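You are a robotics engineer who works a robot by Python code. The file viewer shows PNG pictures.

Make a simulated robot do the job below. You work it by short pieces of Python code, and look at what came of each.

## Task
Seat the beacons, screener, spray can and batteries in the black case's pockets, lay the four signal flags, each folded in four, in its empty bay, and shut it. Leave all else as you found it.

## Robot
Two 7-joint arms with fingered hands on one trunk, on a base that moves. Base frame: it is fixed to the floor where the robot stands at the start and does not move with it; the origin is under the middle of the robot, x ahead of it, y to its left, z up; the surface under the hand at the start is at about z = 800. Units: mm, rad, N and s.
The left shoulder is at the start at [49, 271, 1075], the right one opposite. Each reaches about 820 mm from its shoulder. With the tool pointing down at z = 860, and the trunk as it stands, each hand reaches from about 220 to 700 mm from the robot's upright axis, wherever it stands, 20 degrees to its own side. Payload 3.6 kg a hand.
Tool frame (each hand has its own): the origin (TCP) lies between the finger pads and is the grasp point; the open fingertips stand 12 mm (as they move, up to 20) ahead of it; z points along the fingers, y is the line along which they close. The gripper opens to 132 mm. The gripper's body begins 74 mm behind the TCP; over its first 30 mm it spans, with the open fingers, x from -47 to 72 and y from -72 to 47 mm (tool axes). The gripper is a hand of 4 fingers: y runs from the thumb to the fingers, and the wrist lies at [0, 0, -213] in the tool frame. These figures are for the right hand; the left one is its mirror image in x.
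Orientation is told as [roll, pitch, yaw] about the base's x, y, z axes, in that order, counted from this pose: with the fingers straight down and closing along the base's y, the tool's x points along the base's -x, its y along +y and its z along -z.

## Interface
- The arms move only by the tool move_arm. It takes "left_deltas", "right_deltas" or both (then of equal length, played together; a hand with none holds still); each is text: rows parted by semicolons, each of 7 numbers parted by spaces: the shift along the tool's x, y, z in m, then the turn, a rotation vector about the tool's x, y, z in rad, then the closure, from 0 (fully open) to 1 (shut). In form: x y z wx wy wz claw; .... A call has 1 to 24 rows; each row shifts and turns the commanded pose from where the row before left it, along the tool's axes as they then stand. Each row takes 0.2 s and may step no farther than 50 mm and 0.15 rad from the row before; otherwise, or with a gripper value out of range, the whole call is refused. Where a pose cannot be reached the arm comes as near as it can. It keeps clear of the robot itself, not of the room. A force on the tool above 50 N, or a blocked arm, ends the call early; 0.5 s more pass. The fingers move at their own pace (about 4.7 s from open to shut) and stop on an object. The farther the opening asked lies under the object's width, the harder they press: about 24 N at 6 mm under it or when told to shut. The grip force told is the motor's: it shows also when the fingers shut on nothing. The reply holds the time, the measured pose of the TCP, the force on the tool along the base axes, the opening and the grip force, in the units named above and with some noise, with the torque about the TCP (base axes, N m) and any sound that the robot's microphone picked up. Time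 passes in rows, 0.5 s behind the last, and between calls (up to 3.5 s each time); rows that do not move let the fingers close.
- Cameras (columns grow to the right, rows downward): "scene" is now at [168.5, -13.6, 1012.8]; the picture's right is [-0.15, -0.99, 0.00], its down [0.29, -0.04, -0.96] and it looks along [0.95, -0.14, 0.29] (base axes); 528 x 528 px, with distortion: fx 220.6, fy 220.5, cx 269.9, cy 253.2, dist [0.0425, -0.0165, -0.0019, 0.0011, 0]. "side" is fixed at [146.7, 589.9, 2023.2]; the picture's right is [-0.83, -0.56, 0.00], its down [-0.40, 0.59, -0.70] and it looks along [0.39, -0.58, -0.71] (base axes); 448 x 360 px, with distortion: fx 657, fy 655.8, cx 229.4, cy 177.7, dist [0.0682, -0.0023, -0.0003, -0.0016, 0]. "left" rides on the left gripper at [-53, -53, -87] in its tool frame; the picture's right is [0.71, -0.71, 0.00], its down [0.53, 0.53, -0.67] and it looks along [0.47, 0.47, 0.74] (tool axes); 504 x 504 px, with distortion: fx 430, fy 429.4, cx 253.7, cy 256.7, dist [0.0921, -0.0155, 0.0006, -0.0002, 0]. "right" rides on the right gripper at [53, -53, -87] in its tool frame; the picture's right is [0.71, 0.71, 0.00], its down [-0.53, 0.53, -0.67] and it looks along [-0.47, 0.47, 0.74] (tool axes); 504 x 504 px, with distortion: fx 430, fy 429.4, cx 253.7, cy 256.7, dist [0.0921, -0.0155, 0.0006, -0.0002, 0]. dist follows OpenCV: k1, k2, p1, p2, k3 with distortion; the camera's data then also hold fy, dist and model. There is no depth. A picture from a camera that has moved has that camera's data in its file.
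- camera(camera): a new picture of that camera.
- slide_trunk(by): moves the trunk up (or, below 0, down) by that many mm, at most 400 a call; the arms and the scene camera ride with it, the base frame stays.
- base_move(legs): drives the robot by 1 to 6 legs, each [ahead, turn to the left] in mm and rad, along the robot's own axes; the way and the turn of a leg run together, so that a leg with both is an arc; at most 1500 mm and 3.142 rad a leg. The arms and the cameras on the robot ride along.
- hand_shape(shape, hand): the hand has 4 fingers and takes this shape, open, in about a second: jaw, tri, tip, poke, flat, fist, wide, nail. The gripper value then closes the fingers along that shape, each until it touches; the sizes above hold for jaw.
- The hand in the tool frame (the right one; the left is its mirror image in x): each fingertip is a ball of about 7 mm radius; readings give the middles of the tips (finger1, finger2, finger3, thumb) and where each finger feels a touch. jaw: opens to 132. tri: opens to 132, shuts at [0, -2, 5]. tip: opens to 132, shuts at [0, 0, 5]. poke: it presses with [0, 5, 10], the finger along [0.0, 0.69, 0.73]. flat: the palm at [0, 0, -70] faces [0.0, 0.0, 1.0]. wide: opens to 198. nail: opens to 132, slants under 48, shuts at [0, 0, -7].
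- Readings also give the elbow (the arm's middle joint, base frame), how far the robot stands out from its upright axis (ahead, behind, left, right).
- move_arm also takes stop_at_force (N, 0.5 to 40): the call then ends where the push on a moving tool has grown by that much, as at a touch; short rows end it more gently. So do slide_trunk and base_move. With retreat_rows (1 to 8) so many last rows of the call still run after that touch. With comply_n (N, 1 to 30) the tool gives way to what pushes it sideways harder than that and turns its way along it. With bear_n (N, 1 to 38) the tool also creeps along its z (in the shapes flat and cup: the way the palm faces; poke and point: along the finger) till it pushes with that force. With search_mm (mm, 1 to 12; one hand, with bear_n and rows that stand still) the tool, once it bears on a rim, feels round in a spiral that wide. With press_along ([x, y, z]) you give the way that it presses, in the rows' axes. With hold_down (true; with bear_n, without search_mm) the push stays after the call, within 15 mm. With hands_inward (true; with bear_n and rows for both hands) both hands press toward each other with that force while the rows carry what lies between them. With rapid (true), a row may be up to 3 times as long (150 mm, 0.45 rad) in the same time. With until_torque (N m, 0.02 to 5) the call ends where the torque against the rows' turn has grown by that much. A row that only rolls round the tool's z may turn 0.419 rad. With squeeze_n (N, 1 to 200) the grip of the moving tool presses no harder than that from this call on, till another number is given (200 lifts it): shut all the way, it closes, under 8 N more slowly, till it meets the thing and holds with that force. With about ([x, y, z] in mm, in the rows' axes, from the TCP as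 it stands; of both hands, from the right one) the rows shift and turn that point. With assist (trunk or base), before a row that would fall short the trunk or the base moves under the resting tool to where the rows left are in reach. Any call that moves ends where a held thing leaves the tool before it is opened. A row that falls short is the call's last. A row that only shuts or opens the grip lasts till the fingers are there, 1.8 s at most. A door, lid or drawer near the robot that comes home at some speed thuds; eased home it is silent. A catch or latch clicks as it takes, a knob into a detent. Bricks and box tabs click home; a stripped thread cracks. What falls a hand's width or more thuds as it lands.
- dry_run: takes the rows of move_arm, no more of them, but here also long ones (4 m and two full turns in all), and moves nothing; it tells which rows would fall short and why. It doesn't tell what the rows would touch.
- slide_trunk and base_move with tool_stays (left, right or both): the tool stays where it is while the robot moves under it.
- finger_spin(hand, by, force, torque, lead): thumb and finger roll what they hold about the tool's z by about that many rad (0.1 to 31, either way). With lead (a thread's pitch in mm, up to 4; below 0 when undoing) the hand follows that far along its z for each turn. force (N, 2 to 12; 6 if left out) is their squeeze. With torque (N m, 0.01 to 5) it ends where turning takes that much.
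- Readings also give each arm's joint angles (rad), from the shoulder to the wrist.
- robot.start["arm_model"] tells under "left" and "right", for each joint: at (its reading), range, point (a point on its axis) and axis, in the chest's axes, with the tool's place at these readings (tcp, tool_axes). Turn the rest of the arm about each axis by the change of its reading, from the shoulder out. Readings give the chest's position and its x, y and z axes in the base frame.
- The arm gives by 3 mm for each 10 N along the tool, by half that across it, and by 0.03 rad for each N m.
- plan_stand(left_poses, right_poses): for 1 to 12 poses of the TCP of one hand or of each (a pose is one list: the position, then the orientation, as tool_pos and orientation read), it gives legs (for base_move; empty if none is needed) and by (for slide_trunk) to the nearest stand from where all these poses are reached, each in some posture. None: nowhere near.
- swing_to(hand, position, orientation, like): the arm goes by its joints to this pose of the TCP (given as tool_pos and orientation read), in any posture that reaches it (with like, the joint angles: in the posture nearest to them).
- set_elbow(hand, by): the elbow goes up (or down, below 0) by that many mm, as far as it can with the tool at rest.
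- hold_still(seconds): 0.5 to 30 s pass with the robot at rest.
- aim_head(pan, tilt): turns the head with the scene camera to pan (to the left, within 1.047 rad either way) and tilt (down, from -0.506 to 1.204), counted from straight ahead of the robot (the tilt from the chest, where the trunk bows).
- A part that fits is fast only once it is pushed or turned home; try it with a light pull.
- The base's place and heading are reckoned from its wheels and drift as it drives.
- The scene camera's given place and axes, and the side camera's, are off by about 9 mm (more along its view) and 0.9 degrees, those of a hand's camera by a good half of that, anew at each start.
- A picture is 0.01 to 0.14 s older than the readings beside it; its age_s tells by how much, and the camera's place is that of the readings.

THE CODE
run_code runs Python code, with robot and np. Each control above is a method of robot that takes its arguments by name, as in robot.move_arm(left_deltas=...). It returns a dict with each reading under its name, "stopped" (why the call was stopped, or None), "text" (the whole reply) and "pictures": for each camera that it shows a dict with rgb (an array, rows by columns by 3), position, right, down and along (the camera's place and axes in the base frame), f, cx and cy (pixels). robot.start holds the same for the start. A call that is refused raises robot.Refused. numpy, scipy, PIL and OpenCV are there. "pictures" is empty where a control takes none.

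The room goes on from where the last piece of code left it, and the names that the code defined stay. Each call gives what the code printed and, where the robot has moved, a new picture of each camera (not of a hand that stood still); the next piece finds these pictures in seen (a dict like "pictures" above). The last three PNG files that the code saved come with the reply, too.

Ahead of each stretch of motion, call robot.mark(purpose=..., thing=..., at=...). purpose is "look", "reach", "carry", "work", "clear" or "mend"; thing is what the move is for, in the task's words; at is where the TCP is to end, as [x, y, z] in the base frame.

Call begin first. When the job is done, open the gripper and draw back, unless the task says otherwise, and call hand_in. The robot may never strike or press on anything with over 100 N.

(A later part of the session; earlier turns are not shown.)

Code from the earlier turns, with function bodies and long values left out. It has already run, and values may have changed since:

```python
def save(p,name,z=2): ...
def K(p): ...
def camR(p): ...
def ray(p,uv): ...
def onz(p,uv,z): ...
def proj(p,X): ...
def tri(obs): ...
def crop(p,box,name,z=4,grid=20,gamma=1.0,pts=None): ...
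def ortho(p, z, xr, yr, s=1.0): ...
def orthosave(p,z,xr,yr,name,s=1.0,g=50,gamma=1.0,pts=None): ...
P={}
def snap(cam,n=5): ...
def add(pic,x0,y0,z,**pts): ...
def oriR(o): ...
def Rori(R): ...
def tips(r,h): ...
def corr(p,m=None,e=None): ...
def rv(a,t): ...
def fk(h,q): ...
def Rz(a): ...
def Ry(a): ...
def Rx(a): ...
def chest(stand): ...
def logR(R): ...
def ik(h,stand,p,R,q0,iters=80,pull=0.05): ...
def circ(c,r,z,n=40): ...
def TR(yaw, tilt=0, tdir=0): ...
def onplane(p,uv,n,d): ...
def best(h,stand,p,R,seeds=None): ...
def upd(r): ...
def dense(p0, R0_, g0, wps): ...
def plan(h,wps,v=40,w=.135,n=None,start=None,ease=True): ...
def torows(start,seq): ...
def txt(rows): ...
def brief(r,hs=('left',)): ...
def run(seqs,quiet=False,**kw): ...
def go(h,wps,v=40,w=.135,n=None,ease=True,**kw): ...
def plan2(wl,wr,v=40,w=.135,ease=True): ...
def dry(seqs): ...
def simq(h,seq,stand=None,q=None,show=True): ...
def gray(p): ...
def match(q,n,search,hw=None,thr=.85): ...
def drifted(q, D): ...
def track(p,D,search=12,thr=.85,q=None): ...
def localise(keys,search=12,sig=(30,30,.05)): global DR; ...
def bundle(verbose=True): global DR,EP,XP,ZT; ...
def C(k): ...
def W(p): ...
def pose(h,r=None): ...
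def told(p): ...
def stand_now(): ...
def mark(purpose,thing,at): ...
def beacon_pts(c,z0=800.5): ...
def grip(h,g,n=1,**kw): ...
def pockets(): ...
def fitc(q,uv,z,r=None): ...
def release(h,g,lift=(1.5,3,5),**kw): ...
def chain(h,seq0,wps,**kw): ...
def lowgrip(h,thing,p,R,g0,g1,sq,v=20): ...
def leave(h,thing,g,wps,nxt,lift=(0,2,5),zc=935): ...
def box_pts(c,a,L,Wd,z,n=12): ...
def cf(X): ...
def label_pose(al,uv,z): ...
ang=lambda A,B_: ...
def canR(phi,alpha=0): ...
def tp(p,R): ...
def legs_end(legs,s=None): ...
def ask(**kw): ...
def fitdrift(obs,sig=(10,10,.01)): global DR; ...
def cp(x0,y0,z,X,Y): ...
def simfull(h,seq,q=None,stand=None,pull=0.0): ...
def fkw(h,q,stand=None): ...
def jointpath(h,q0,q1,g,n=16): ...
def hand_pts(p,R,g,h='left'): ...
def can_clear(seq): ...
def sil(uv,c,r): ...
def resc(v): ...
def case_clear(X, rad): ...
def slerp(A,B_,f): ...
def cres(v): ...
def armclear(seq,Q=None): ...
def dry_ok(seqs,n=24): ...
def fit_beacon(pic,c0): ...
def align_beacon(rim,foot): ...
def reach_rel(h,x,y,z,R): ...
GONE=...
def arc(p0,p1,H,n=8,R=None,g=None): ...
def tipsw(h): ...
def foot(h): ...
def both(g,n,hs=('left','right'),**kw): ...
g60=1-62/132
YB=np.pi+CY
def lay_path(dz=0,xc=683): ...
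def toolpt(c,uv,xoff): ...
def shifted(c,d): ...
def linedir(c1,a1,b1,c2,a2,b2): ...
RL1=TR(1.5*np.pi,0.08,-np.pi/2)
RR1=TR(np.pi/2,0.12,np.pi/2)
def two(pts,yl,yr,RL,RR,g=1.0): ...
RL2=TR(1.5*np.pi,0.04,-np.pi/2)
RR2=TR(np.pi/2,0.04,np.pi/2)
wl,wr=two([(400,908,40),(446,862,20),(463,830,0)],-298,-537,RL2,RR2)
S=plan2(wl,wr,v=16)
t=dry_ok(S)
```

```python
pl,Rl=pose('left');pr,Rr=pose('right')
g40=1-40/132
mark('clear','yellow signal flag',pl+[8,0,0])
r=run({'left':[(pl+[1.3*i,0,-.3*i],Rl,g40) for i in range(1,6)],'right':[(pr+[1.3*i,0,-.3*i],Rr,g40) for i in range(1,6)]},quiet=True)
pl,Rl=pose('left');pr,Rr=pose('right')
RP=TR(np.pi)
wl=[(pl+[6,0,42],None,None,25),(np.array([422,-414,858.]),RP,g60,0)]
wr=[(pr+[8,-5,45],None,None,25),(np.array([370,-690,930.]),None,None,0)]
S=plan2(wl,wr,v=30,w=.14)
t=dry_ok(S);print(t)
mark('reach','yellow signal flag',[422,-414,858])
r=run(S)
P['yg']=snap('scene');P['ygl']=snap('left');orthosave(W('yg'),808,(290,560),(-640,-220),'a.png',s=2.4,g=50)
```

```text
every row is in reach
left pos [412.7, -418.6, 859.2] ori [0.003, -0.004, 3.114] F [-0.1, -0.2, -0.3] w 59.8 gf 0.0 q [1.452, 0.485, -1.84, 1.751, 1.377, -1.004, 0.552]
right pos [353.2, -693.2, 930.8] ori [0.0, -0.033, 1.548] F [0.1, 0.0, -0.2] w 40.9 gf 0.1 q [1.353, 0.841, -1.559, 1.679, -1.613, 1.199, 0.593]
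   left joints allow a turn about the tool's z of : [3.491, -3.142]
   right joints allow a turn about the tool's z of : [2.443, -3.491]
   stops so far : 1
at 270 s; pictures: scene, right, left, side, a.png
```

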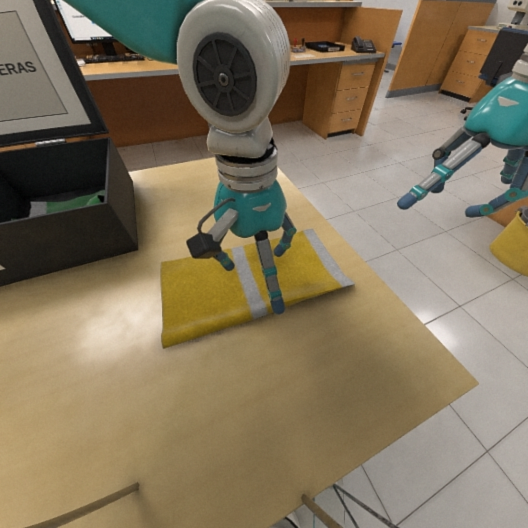

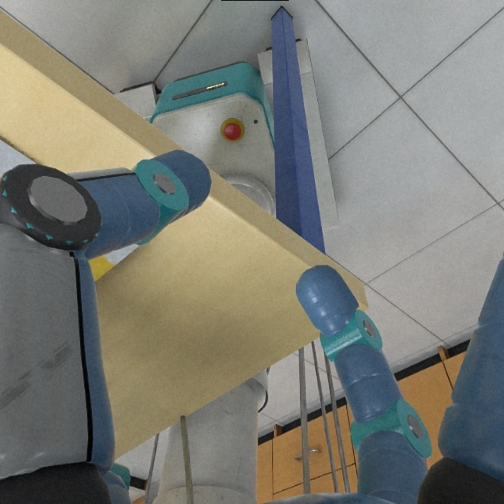

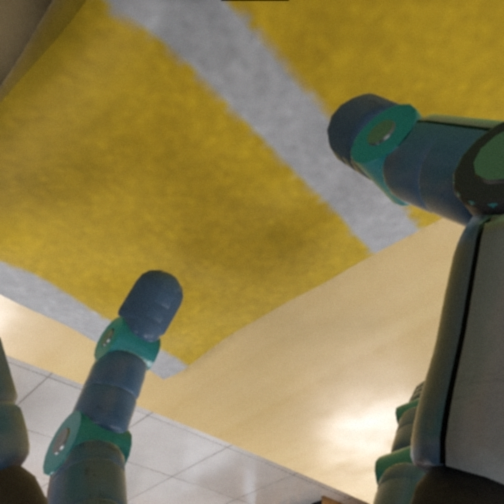

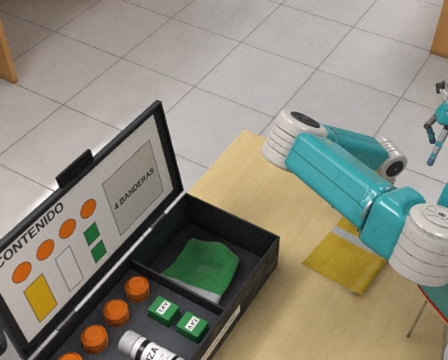

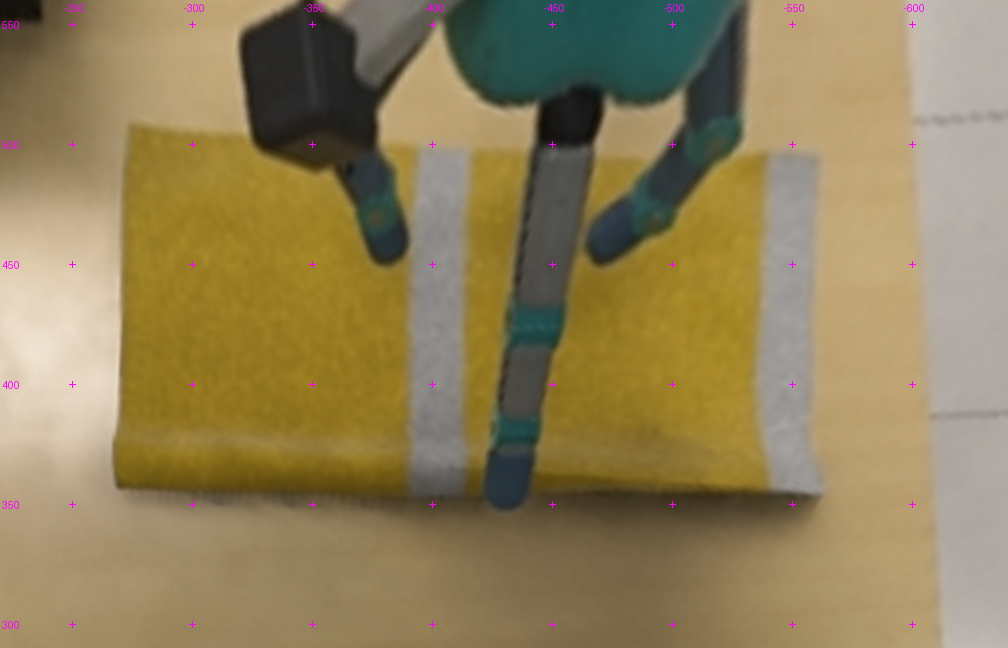

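```python
mark('reach','yellow signal flag',[423,-416,812])
r=go('left',[(np.array([423,-416,819.]),RP,g60,0)],v=16,quiet=True)
r=both(g60,3,hs=('left',),bear_n=7)
mark('work','yellow signal flag',[423,-416,880])
r=both(1.0,3,hs=('left',),bear_n=7)
P['yh']=snap('scene',2)
pl,Rl=pose('left')
r=go('left',[(pl+[0,0,70],None,1.0,0)],v=14)
P['yi']=snap('scene',2);orthosave(W('yh'),808,(290,560),(-640,-220),'a.png',s=2.4,g=50);crop(P['yi'],(130,170,390,380),'b.png',z=4,grid=20)
```

```text
left pos [413.0, -420.2, 812.0] ori [0.005, -0.003, 3.124] F [0.1, -0.1, 2.5] w 60.2 gf 0.0 q [1.358, 0.421, -1.871, 1.634, 1.316, -0.96, 0.538]
   left_mean force : [0.07, -0.33, 0.36]
   right_mean force : [0.01, 0.04, -0.19]
   left joints allow a turn about the tool's z of : [3.491, -3.491]
   stops so far : 1
[[[-92.4, 0.1, -6.2], [-0.4, 37.1, 6.1], [92.9, 0.2, -7.2], [0.7, -36.7, 4.5]]]
left pos [413.1, -420.2, 811.6] ori [0.0, 0.002, 3.124] F [0.0, -0.2, 7.5] w 1.0 gf 23.9 q [1.358, 0.417, -1.871, 1.628, 1.316, -0.967, 0.536]
   left_mean force : [0.04, -0.01, 6.54]
   right_mean force : [0.01, 0.03, -0.07]
   left joints allow a turn about the tool's z of : [3.491, -3.491]
   stops so far : 1
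[[[-82.6, -0.4, 1.8], [-0.3, 4.9, 4.8], [81.3, -0.2, 2.1], [-0.5, -6.8, 5.2]]]
left pos [412.5, -419.8, 878.6] ori [-0.002, 0.0, 3.124] F [0.0, -0.4, -0.4] w 1.0 gf 24.2 q [1.466, 0.508, -1.796, 1.784, 1.396, -1.054, 0.56]
   left joints allow a turn about the tool's z of : [3.491, -2.967]
   stops so far : 1
  off target left [-0.6  0.4 -3. ]
at 278 s; pictures: scene, left, side, a.png, b.png
```

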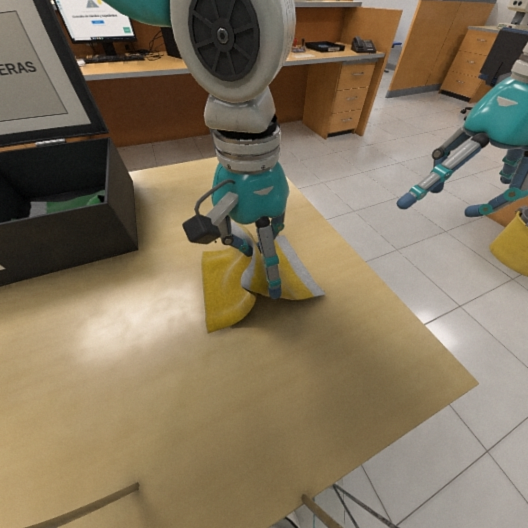

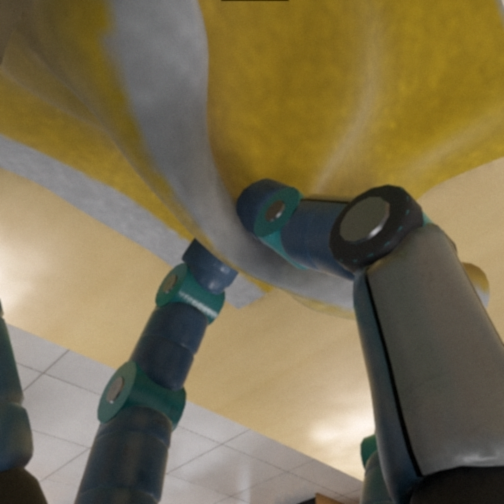

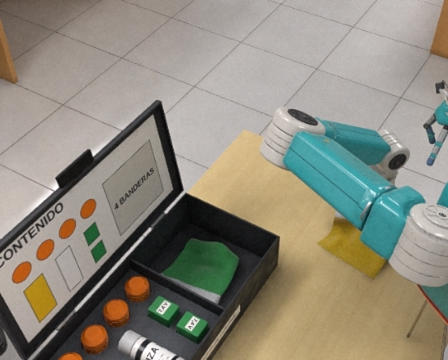

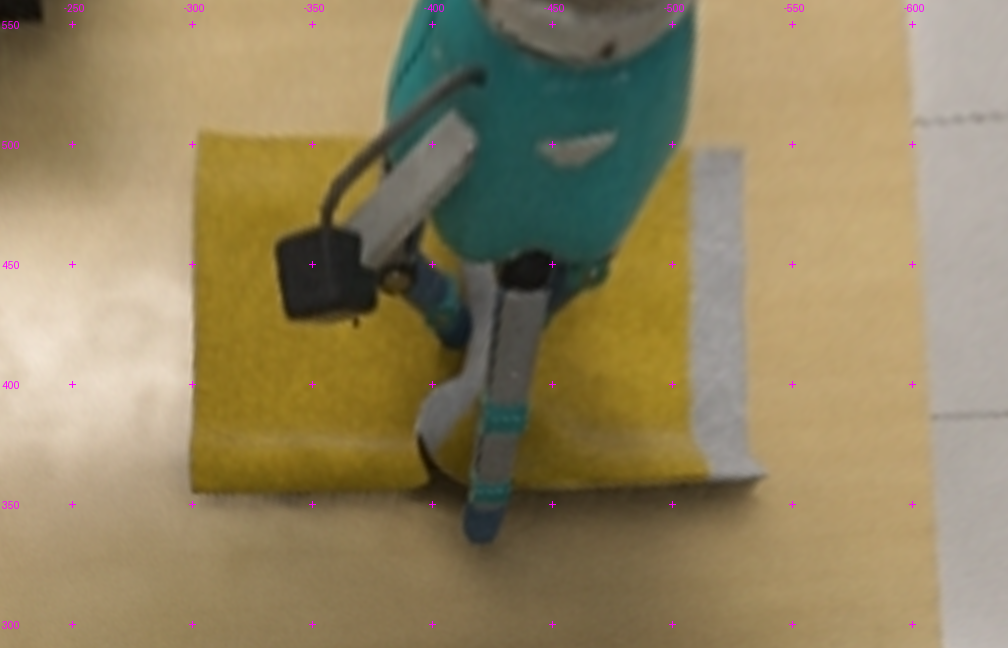

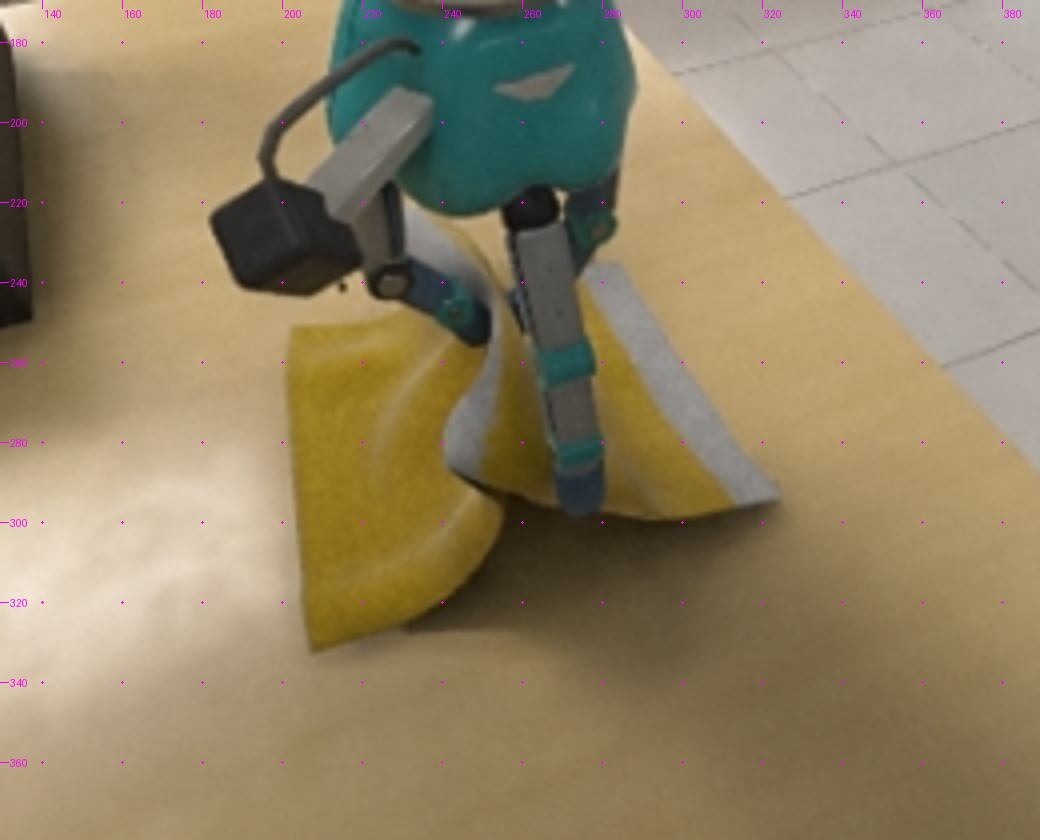

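```python
c=W('y3s')
print([onz(c,uv,895).round(0) for uv in [(131,259),(223,310.5)]])
print([onz(W('g17l'),uv,895).round(0) for uv in [(480,0),(503,42),(465,0),(503,68)]])
print({k:np.round(v) for k,v in XP.items() if 'div' in k.lower() or 'bay' in k.lower()})
Ru=TR(YB,0.34,-np.pi/2);Ru2=TR(YB,0.25,-np.pi/2)
wl=[(np.array([428,-412,975.]),None,1.0,50),(np.array([560,-345,1050.]),TR(YB,0.22,-1.0),1.0,80),(np.array([676,-296,1056.]),Ru,1.0,0)]
wl2=[(np.array([680,-275,1028.]),Ru,1.0,15),(np.array([682,-212,972.]),Ru,1.0,30),(np.array([684,-142,930.]),Ru,1.0,25),(np.array([685,-104,905.]),Ru2,1.0,0)]
s=plan('left',wl,v=22);s2=chain('left',s,wl2+[(np.array([686,-92,870.]),Ru2,1.0,0)])
Q,E,PT=simfull('left',s2);t=dry_ok({'left':s2});print(len(s),t,Q[::5].round(2),E.max());print(PT[-1].round(0).tolist())
```

```text
[array([794., -10., 895.]), array([559., -14., 895.])]
[array([688.,  -6., 895.]), array([702.,  -5., 895.]), array([685.,  -9., 895.]), array([708.,  -8., 895.])]
{}
19 every row is in reach [[ 1.47  0.51 -1.8   1.78  1.4  -1.05  0.56]
 [ 1.62  0.67 -1.7   1.94  1.54 -1.14  0.53]
 [ 1.65  0.98 -1.67  2.01  1.55 -1.11  0.34]
 [ 1.58  1.21 -1.62  1.85  1.71 -1.02 -0.09]
 [ 1.46  1.26 -1.56  1.6   1.92 -1.   -0.48]
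 [ 1.14  1.44 -1.6   1.57  1.98 -0.8  -0.86]] 0.00018265447904456755
[[190.0, -125.0, 1251.0], [237.0, -77.0, 1261.0], [311.0, -20.0, 1264.0], [499.0, 94.0, 1252.0], [574.0, 65.0, 1198.0], [686.0, -39.0, 1076.0], [686.0, -53.0, 1023.0]]
at 278 s; pictures: scene, side
```

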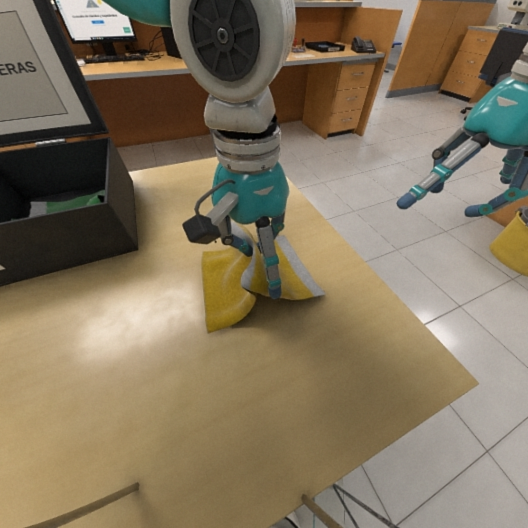

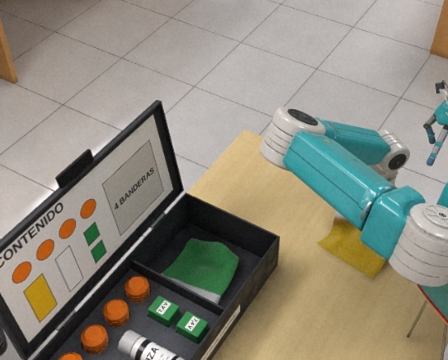

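```python
wl=[(np.array([428,-412,975.]),None,1.0,50),(np.array([560,-360,1020.]),TR(YB,0.22,-1.0),1.0,80),(np.array([678,-305,1020.]),Ru,1.0,0)]
s=plan('left',wl,v=22);t=dry_ok({'left':s});print(t)
mark('carry','yellow signal flag',[686,-92,870])
r=run({'left':s})
P['yj']=snap('scene',2);P['yjl']=snap('left',2);P['yjs']=snap('side',2);crop(P['yj'],(40,0,260,220),'a.png',z=4,grid=20);crop(P['yjs'],(130,80,330,280),'b.png',z=4,grid=20)
```

```text
every row is in reach
left pos [671.4, -315.7, 1019.5] ori [0.342, -0.009, -3.124] F [-0.5, -0.4, 0.0] w 1.0 gf 23.8 q [1.426, 1.18, -1.564, 1.552, 1.883, -0.967, -0.457]
   left joints allow a turn about the tool's z of : [2.443, -4.014]
   stops so far : 1
at 283 s; pictures: scene, left, side, a.png, b.png
```

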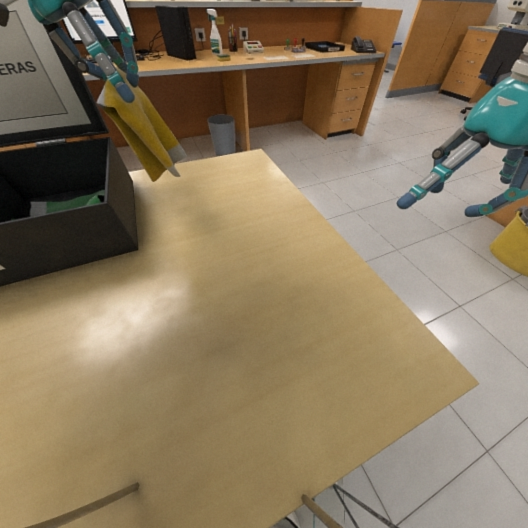

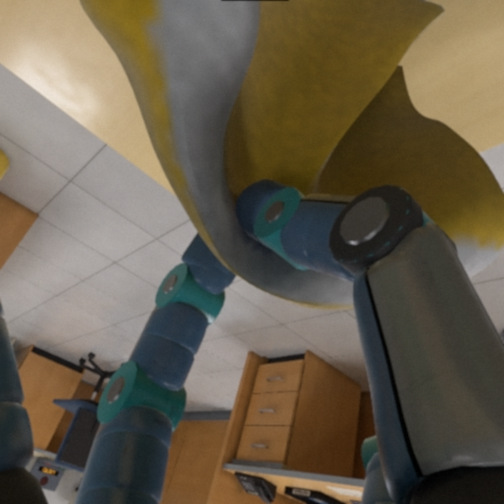

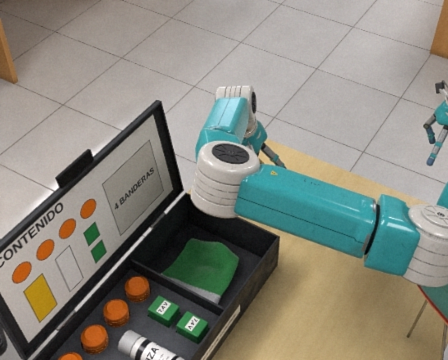

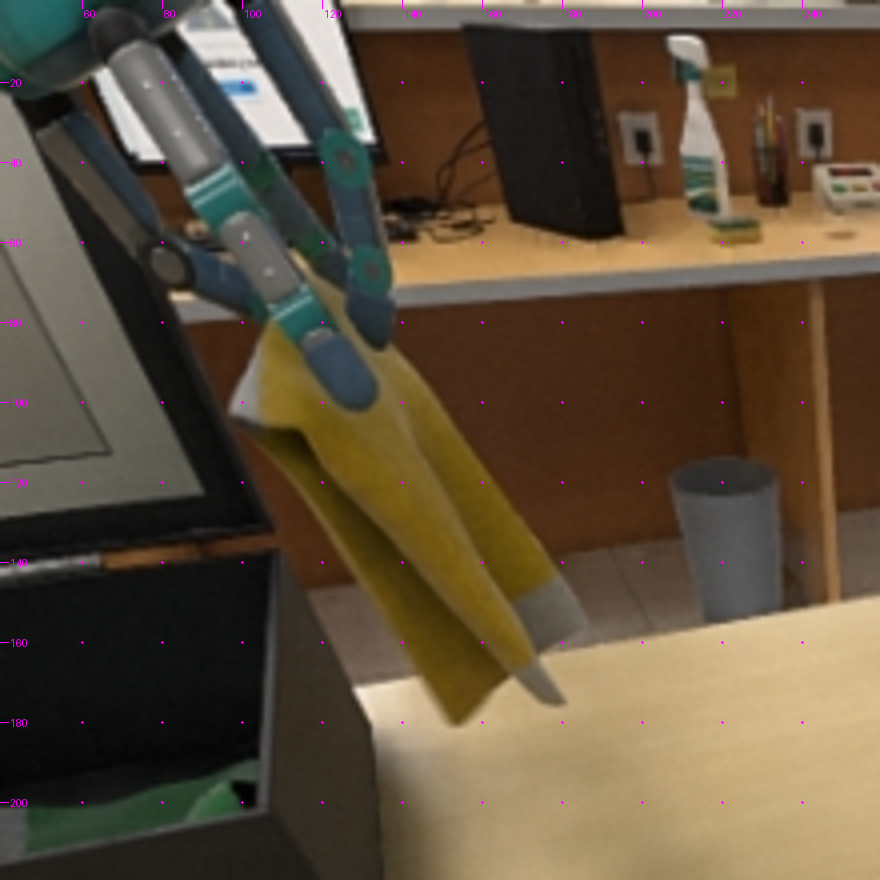

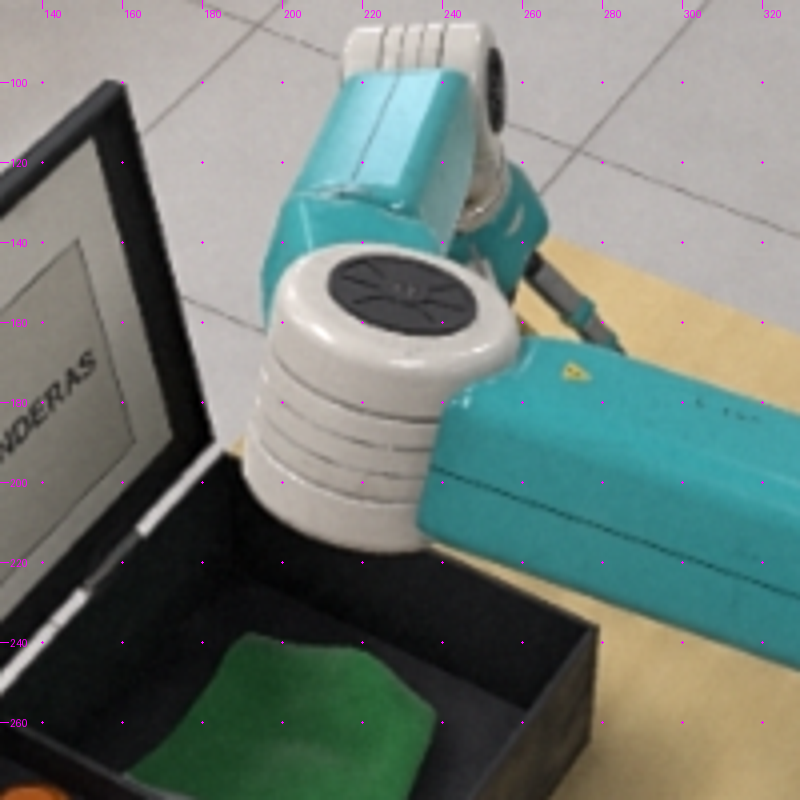

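```python
wl2=[(np.array([680,-245,980.]),Ru,1.0,25),(np.array([682,-185,945.]),Ru,1.0,25),(np.array([684,-135,922.]),Ru,1.0,20),(np.array([685,-98,902.]),Ru2,1.0,0)]
s=plan('left',wl2,v=14)
r=run({'left':s})
P['yk']=snap('scene',2);P['ykl']=snap('left',2);P['yks']=snap('side',3);crop(P['yk'],(0,110,160,250),'a.png',z=6,grid=20,gamma=.7);crop(P['yks'],(110,160,310,340),'b.png',z=5,grid=20,gamma=.8)
```

```text
left pos [681.6, -108.0, 901.6] ori [0.25, -0.016, -3.117] F [0.0, -0.7, -0.5] w 1.0 gf 23.9 q [1.1, 1.445, -1.635, 1.525, 1.962, -0.803, -0.906]
   left joints allow a turn about the tool's z of : [2.094, -4.363]
   stops so far : 1
at 288 s; pictures: scene, left, side, a.png, b.png
```

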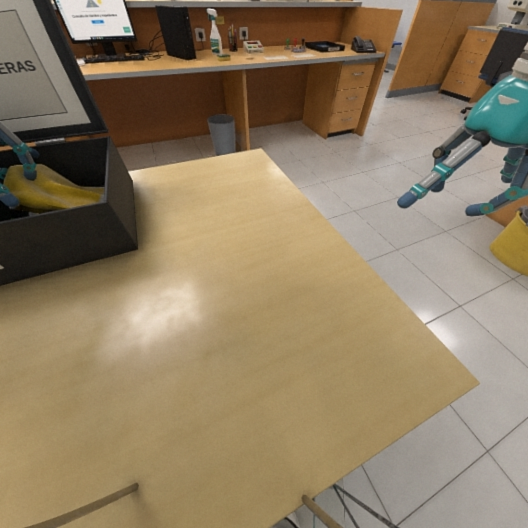

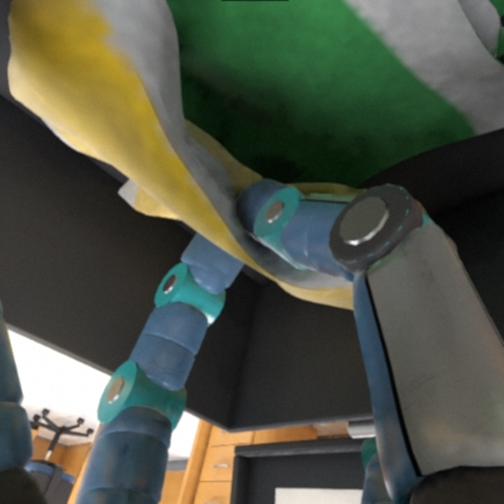

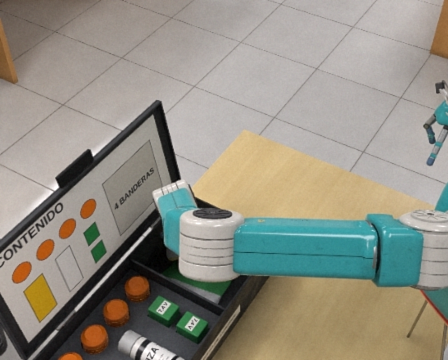

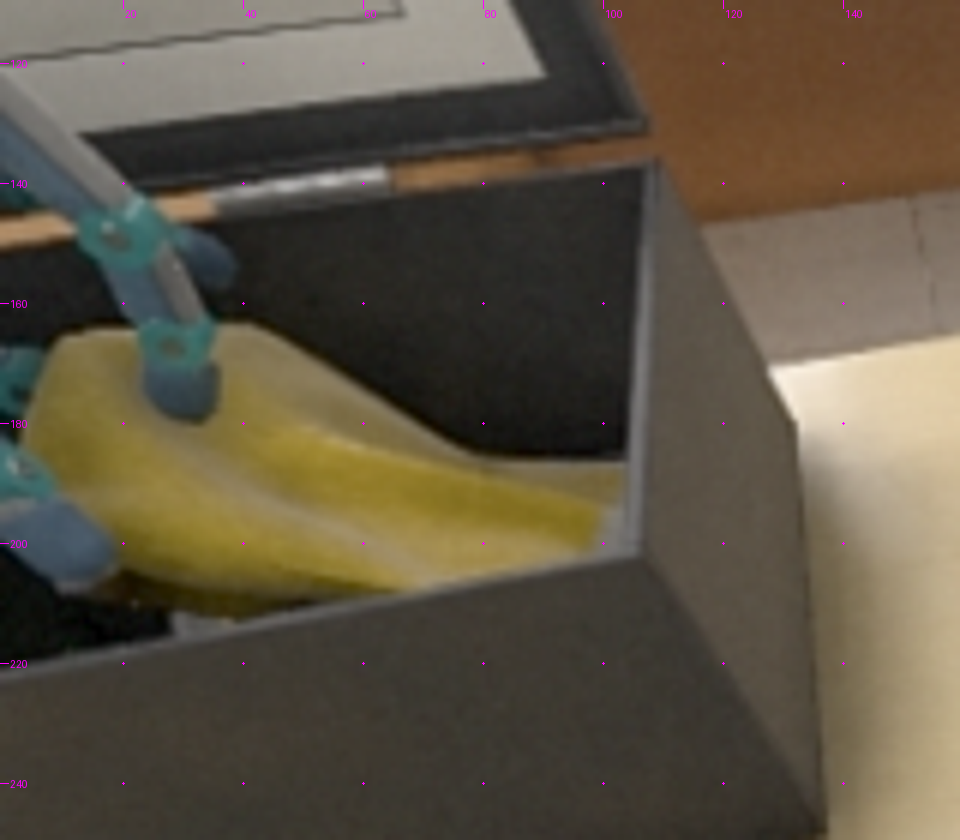

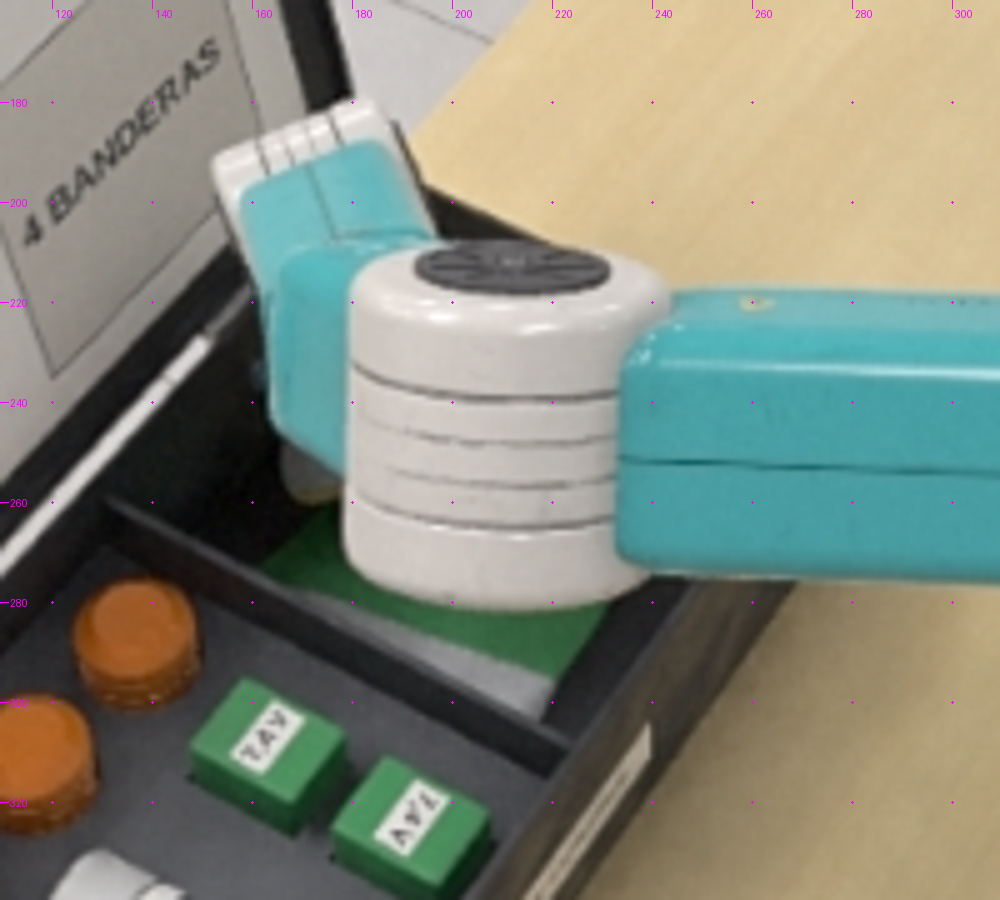

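```python
mark('carry','yellow signal flag',[686,-89,866])
r=go('left',[(np.array([686,-90,885.]),Ru2,1.0,8),(np.array([686,-89,864.]),Ru2,1.0,0)],v=10,stop_at_force=5)
if not r['stopped']:
    mark('clear','yellow signal flag',[686,-85,975])
    r=grip('left',g40,1)
    pl,Rl=pose('left')
    r=go('left',[(pl+[0,1,50],None,None,10),(pl+[0,8,112],None,None,0)],v=20)
P['yl']=snap('scene',2);P['yll']=snap('left',2);crop(P['yl'],(0,110,160,250),'a.png',z=6,grid=20,gamma=.7);save(P['yll'],'b.png')
```

```text
left pos [684.2, -100.8, 864.4] ori [0.25, -0.016, -3.119] F [0.2, -0.5, -0.4] w 1.0 gf 24.0 q [1.019, 1.382, -1.623, 1.438, 1.981, -0.754, -0.972]
   left joints allow a turn about the tool's z of : [2.094, -4.538]
   stops so far : 1
left pos [684.3, -100.7, 864.6] ori [0.25, -0.016, -3.117] F [0.0, -0.5, -0.3] w 41.3 gf 0.1 q [1.019, 1.382, -1.623, 1.438, 1.981, -0.754, -0.972]
   left_mean force : [0.1, -0.48, -0.31]
   right_mean force : [0.07, -0.06, -0.12]
   left joints allow a turn about the tool's z of : [2.094, -4.538]
   stops so far : 1
tips [[-92.6, 0.0, -5.8], [-0.4, 27.3, 4.7], [96.1, 0.4, -10.8], [-0.7, -27.8, 5.0]]
left pos [684.0, -92.2, 977.1] ori [0.25, -0.014, -3.115] F [0.0, -0.4, -0.3] w 41.3 gf 0.0 q [1.182, 1.583, -1.571, 1.602, 1.984, -0.958, -0.906]
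   left joints allow a turn about the tool's z of : [2.094, -4.014]
   stops so far : 1
at 293 s; pictures: scene, left, side, a.png, b.png
```

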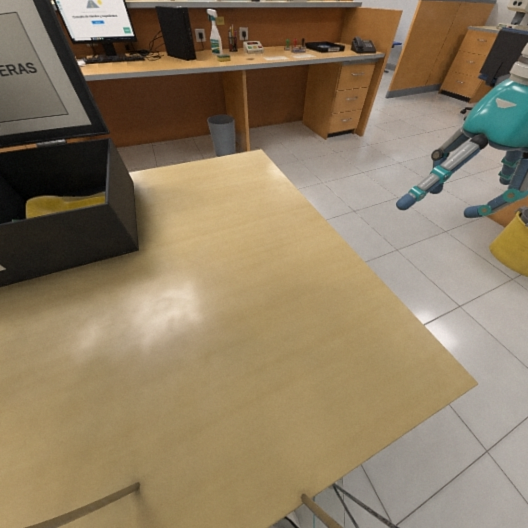

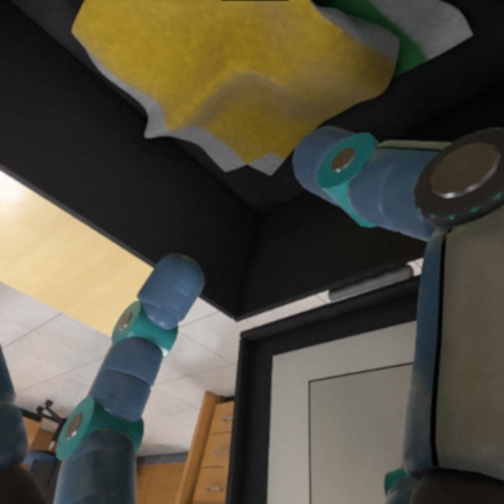

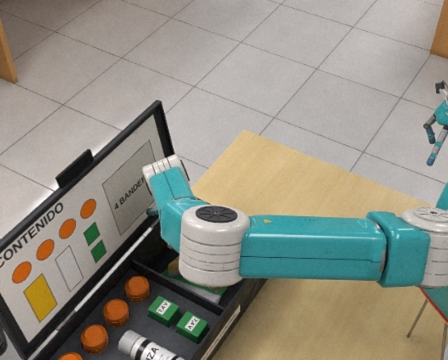

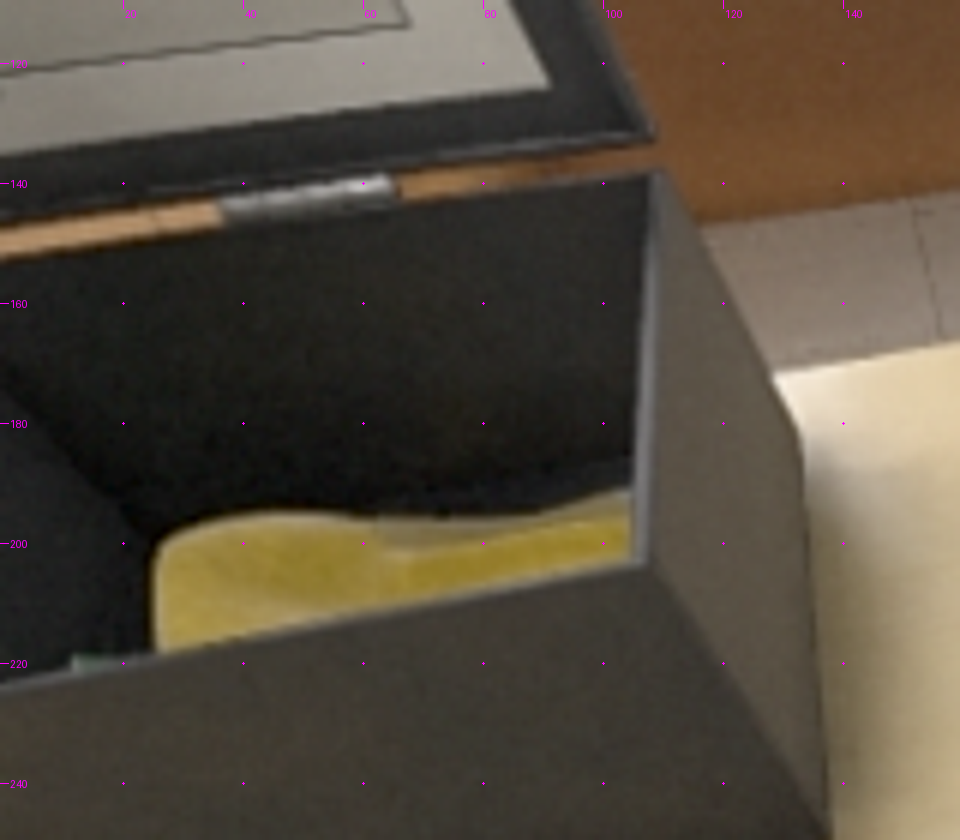

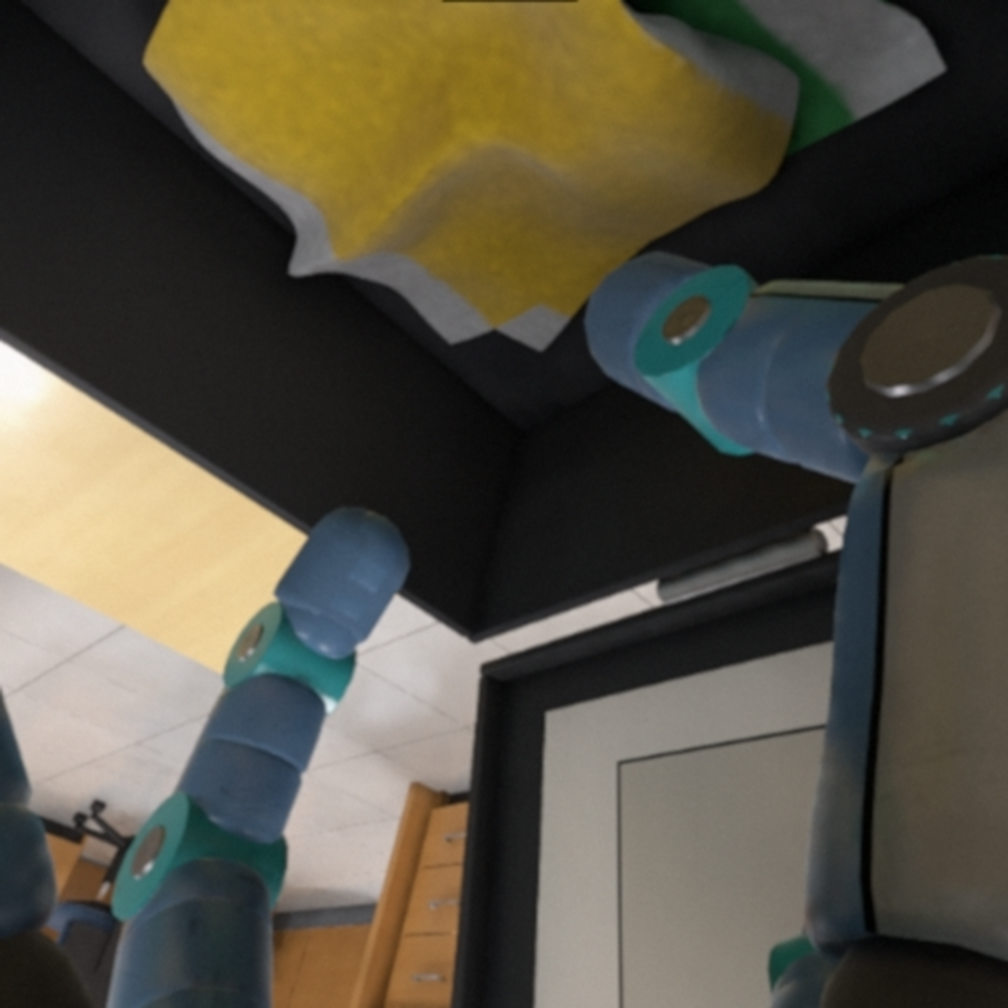

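```python
P['b1r']=snap('right',4);crop(P['b1r'],(60,0,400,330),'a.png',z=3,grid=20)
c=W('b1r');st=stand_now()
def torob(X,st=st):
    d=X[:2]-np.array(st[:2]);cs,sn=np.cos(st[2]),np.sin(st[2]);return np.array([cs*d[0]+sn*d[1],-sn*d[0]+cs*d[1]])
print('leg foot',onz(c,(282,15),0).round(0),torob(onz(c,(282,15),0)).round(0))
print(GONE, list(XP.keys()))
```

```text
leg foot [ 217. -590.   -0.] [ 275. -177.]
{'gsR', 'p2', 'g1NR', 'g2FL', 'dFL', 'g1NL', 'dFR', 'b2FL', 'p1', 'sFR', 'g1FL', 'sFL', 'b2NL', 'p4', 'canT', 'grFL', 'grFR', 'grNL', 'wFR', 'p3', 'b1d', 'bcaseT', 'b2FR', 'g2FR', 'gsL', 'dNR', 'b1a', 'wFL', 'bfarT', 'b1c', 'g1FR', 'dNL', 'btn', 'b2NR', 'b1b'} ['FRT', 'FLT', 'FLB', 'BLT', 'LTR', 'LBR', 'LBL', 'LTL', 'p4', 'p3', 'p2', 'p1', 'g1FR', 'g1FL', 'g1NL', 'g1NR', 'g2FR', 'g2FL', 'g2NL', 'wFR', 'wFL', 'sFR', 'sFL', 'bBL', 'bTL', 'b1a', 'b1b', 'b1c', 'b1d', 'yBL', 'yBR', 'FRB', 'BRT', 'cTL', 'cTR', 'cBL', 'cBR', 'c1', 'c2', 'c3', 'c4', 'yTL', 'yTR', 'bTR', 'bBR', 'tabTL', 'tabTR', 'lidTR', 'b2FL', 'b2FR', 'b2NR', 'b2NL', 'dFL', 'dFR', 'dNR', 'dNL', 'btn', 'grFL', 'redFR', 'bluNR', 'tFL', 'bluNL', 'redFL', 'redNR', 'tNL', 'redNL', 'grNL', 'grFR', 'gsR', 'gsL', 'tFR', 'canT', 'bfarT', 'bcaseT']
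at 293 s; pictures: a.png
```

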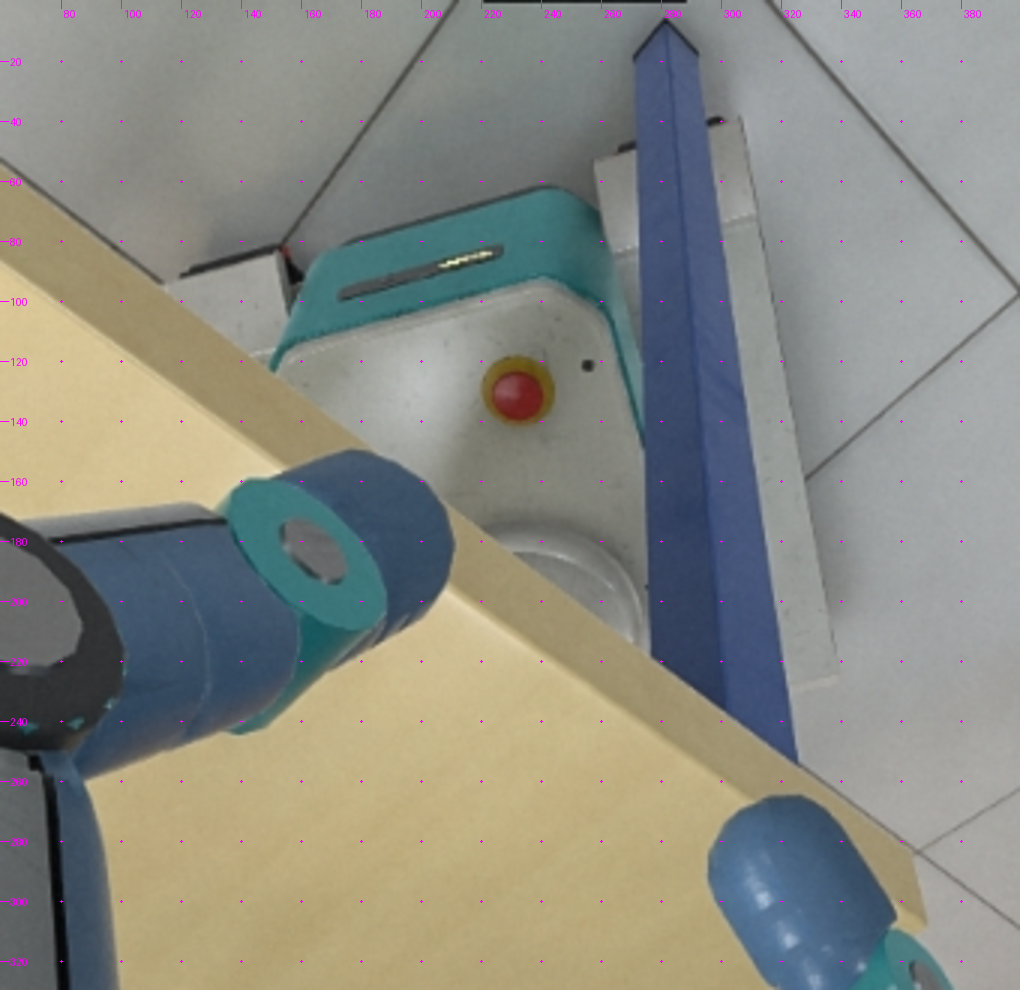

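```python
for nm,uv in dict(fenderFR=(307,39),fenderFRtop=(311,72),fenderRR=(339,226),fenderFL=(120,91),fenderFLin=(153,81),fenderFRin=(258,53),nose=(208,70),tailtop=(338,225)).items():
    print(nm,[torob(onz(c,uv,z)).round(0).tolist() for z in (20,80,140,200)])
def shoulders(st):
    x,y,th,z=st;cs,sn=np.cos(th),np.sin(th)
    return {h:np.array([x+19*cs-s_*283*sn,y+19*sn+s_*283*cs,z+1]) for h,s_ in(('left',1),('right',-1))}
tg={'left':[(445,588,812,0,0),(480,585,940,0,0),(345,585,830,0,0),(519,600,812,0,0)],
    'right':[(450,325,812,0,0),(345,325,830,0,0),(523,338,812,0,0),(400,455,812,0,0),(420,465,812,0,0),(680,48,1046,.34,np.pi/2),(686,-150,890,.25,np.pi/2),(690,-115,915,.34,0)]}
for st in [(60,250,.22,1220),(62,260,.28,1220),(60,270,.3,1220),(60,240,.3,1220),(60,260,.2,1200),(60,230,.35,1200)]:
    sh=shoulders(st);out={}
    for h in tg: out[h]=[int(np.linalg.norm(np.array(t[:3])-213*TR(0,t[3],t[4])[:,2]-sh[h])) for t in tg[h]]
    print(st,out,'leg',torob(np.array([167,593.]),st).round(0))
```

```text
fenderFR [[222.0, -219.0], [241.0, -219.0], [260.0, -219.0], [279.0, -218.0]]
fenderFRtop [[154.0, -216.0], [177.0, -216.0], [200.0, -216.0], [223.0, -216.0]]
fenderRR [[-305.0, -217.0], [-254.0, -217.0], [-204.0, -217.0], [-153.0, -216.0]]
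fenderFL [[225.0, 221.0], [244.0, 195.0], [263.0, 169.0], [282.0, 143.0]]
fenderFLin [[228.0, 137.0], [246.0, 116.0], [265.0, 95.0], [283.0, 74.0]]
fenderFRin [[224.0, -112.0], [242.0, -118.0], [261.0, -124.0], [280.0, -130.0]]
nose [[219.0, 6.0], [238.0, -7.0], [257.0, -20.0], [276.0, -33.0]]
tailtop [[-300.0, -215.0], [-250.0, -215.0], [-200.0, -215.0], [-150.0, -215.0]]
(60, 250, 0.22, 1220) {'left': [474, 471, 377, 543], 'right': [504, 440, 560, 577, 594, 540, 588, 498]} leg [179. 311.]
(62, 260, 0.28, 1220) {'left': [487, 485, 389, 556], 'right': [483, 420, 538, 556, 573, 522, 576, 484]} leg [193. 291.]
(60, 270, 0.3, 1220) {'left': [493, 491, 395, 562], 'right': [472, 409, 528, 545, 562, 519, 577, 484]} leg [198. 277.]
(60, 240, 0.3, 1220) {'left': [496, 495, 399, 566], 'right': [493, 433, 548, 570, 587, 518, 567, 477]} leg [207. 306.]
(60, 260, 0.2, 1200) {'left': [460, 462, 361, 530], 'right': [494, 428, 552, 566, 584, 547, 592, 501]} leg [171. 305.]
(60, 230, 0.35, 1200) {'left': [503, 508, 405, 574], 'right': [481, 423, 535, 562, 579, 507, 549, 460]} leg [225. 304.]
at 293 s; pictures: none, as the robot has not moved
```

```python
from scipy.optimize import least_squares
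STF=(58,262,0.28,1250.)
def legpath(legs,s=None,n=12):
    x,y,th=(s or stand_now())[:3];out=[(x,y,th)]
    for d,a in legs:
        for i in range(n):
            x+=d/n*np.cos(th+a/n/2);y+=d/n*np.sin(th+a/n/2);th+=a/n;out.append((x,y,th))
    return np.array(out)
def mk(u): return [(u[0],u[1]),(-90,0.85),(u[2],STF[2]-stand_now()[2]-u[1]-0.85),(150,0)]
goal=np.array([STF[0]-85*np.cos(STF[2]),STF[1]-85*np.sin(STF[2])])
sol=least_squares(lambda u:np.r_[legpath(mk(u))[-1,:2]-goal,0.02*(u[2]-80)],[-520,-.6,90],x_scale=[100,.2,100]).x
LEGS=[(round(d),round(a,3)) for d,a in mk(sol)];print(LEGS,legs_end(LEGS))
pp=legpath(LEGS)
def legclear(q,leg):
    l=torob(np.array(leg,float),q);return np.linalg.norm(np.maximum(np.abs(l)-[225,219],0))-22
print(min(legclear(q,(217,-590)) for q in pp).round(0),min(legclear(q,(167,593)) for q in pp).round(0),[round(legclear(q,(217,-590))) for q in pp[:6]])
def to_cur(p,R,stf=STF):
    st=stand_now();Rr=Rz(st[2]-stf[2]);return Rr@(np.array(p,float)-[stf[0],stf[1],0])+[st[0],st[1],0],Rr@R
g42=1-42/132
for h,p_,yaws in (('left',(440,585,950),(np.pi/2+.04,1.5*np.pi+.04)),('right',(448,328,950),(np.pi/2+.04,))):
    for yw in yaws:
        p,R=to_cur(p_,TR(yw));s=plan(h,[(p,R,g42,0)],v=34,w=.14)
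        Q,E,PT=simfull(h,s);print(h,round(yw,2),p.round(0),len(s),Q[-1].round(2),E.max().round(1),PT[-1][3].round(0),dry_ok({h:s}))
```

```text
[(-533, np.float64(-1.016)), (-90, 0.85), (80, np.float64(0.957)), (150, 0)] (-24, 238, np.float64(0.28))
28.0 67.0 [28, 87, 143, 196, 246, 292]
left 1.61 [ 562. -345.  950.] 19 [ 1.4   0.9  -1.58  1.74  1.53 -1.21 -2.25] 0.0 [ 551.  -74. 1265.] every row is in reach
left 4.75 [ 562. -345.  950.] 10 [ 1.46  0.89 -1.66  1.74  1.57 -1.16  0.89] 0.0 [ 551.  -79. 1278.] every row is in reach
right 1.61 [ 385. -531.  950.] 7 [ 1.45  0.5  -1.53  1.74 -1.68  1.31  1.77] 0.0 [ 216. -753. 1241.] every row is in reach
at 293 s; pictures: scene, side
```

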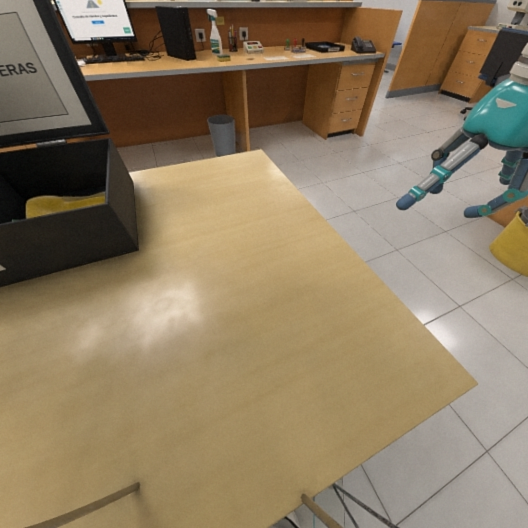

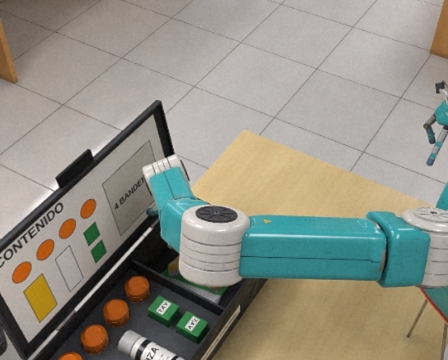

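```python
def mk(u): return [(u[0],u[1]),(-90,0.75),(u[2],STF[2]-stand_now()[2]-u[1]-0.75),(240,0)]
sol=least_squares(lambda u:np.r_[legpath(mk(u))[-1,:2]-goal,0.02*(u[2]-80)],[-520,-.6,90],x_scale=[100,.2,100]).x
LEGS=[[float(round(d)),float(round(a,3))] for d,a in mk(sol)];print(LEGS,legs_end(LEGS))
pL,RL_=to_cur((440,585,950),TR(1.5*np.pi+.04));pR,RR_=to_cur((448,328,950),TR(np.pi/2+.04))
S=plan2([(np.array([620,-220,990.]),None,g42,80),(pL,RL_,g42,0)],[(pR,RR_,g42,0)],v=34,w=.14) if False else plan2([(np.array([622,-220,988.]),slerp(pose('left')[1],RL_,.5),g42,80),(pL,RL_,g42,0)],[(pR,RR_,g42,0)],v=34,w=.14)
t=dry_ok(S);print(t,[round(float(np.linalg.norm((a[0]-b[0])[:2]))) for a,b in zip(S['left'],S['right'])])
mark('reach','red signal flag',[440,585,950])
r=run(S)
P['yms']=snap('side',8);crop(P['yms'],(110,160,310,340),'a.png',z=5,grid=20,gamma=.8)
```

```text
[[-548.0, -0.745], [-90.0, 0.75], [80.0, 0.786], [240.0, 0.0]] (-24, 239, np.float64(0.28))
every row is in reach [660, 615, 569, 524, 478, 433, 389, 346, 303, 272, 257]
left pos [552.7, -352.9, 949.4] ori [0.0, -0.002, -2.351] F [0.2, -0.4, -0.4] w 42.0 gf 0.0 q [1.459, 0.892, -1.66, 1.738, 1.576, -1.161, 0.885]
right pos [372.2, -533.5, 950.5] ori [-0.002, 0.002, 0.796] F [0.0, -0.1, 0.0] w 42.7 gf 0.0 q [1.447, 0.497, -1.518, 1.73, -1.681, 1.319, 1.765]
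   left joints allow a turn about the tool's z of : [3.84, -2.094]
   right joints allow a turn about the tool's z of : [1.222, -4.712]
   stops so far : 1
at 296 s; pictures: scene, right, left, side, a.png
```

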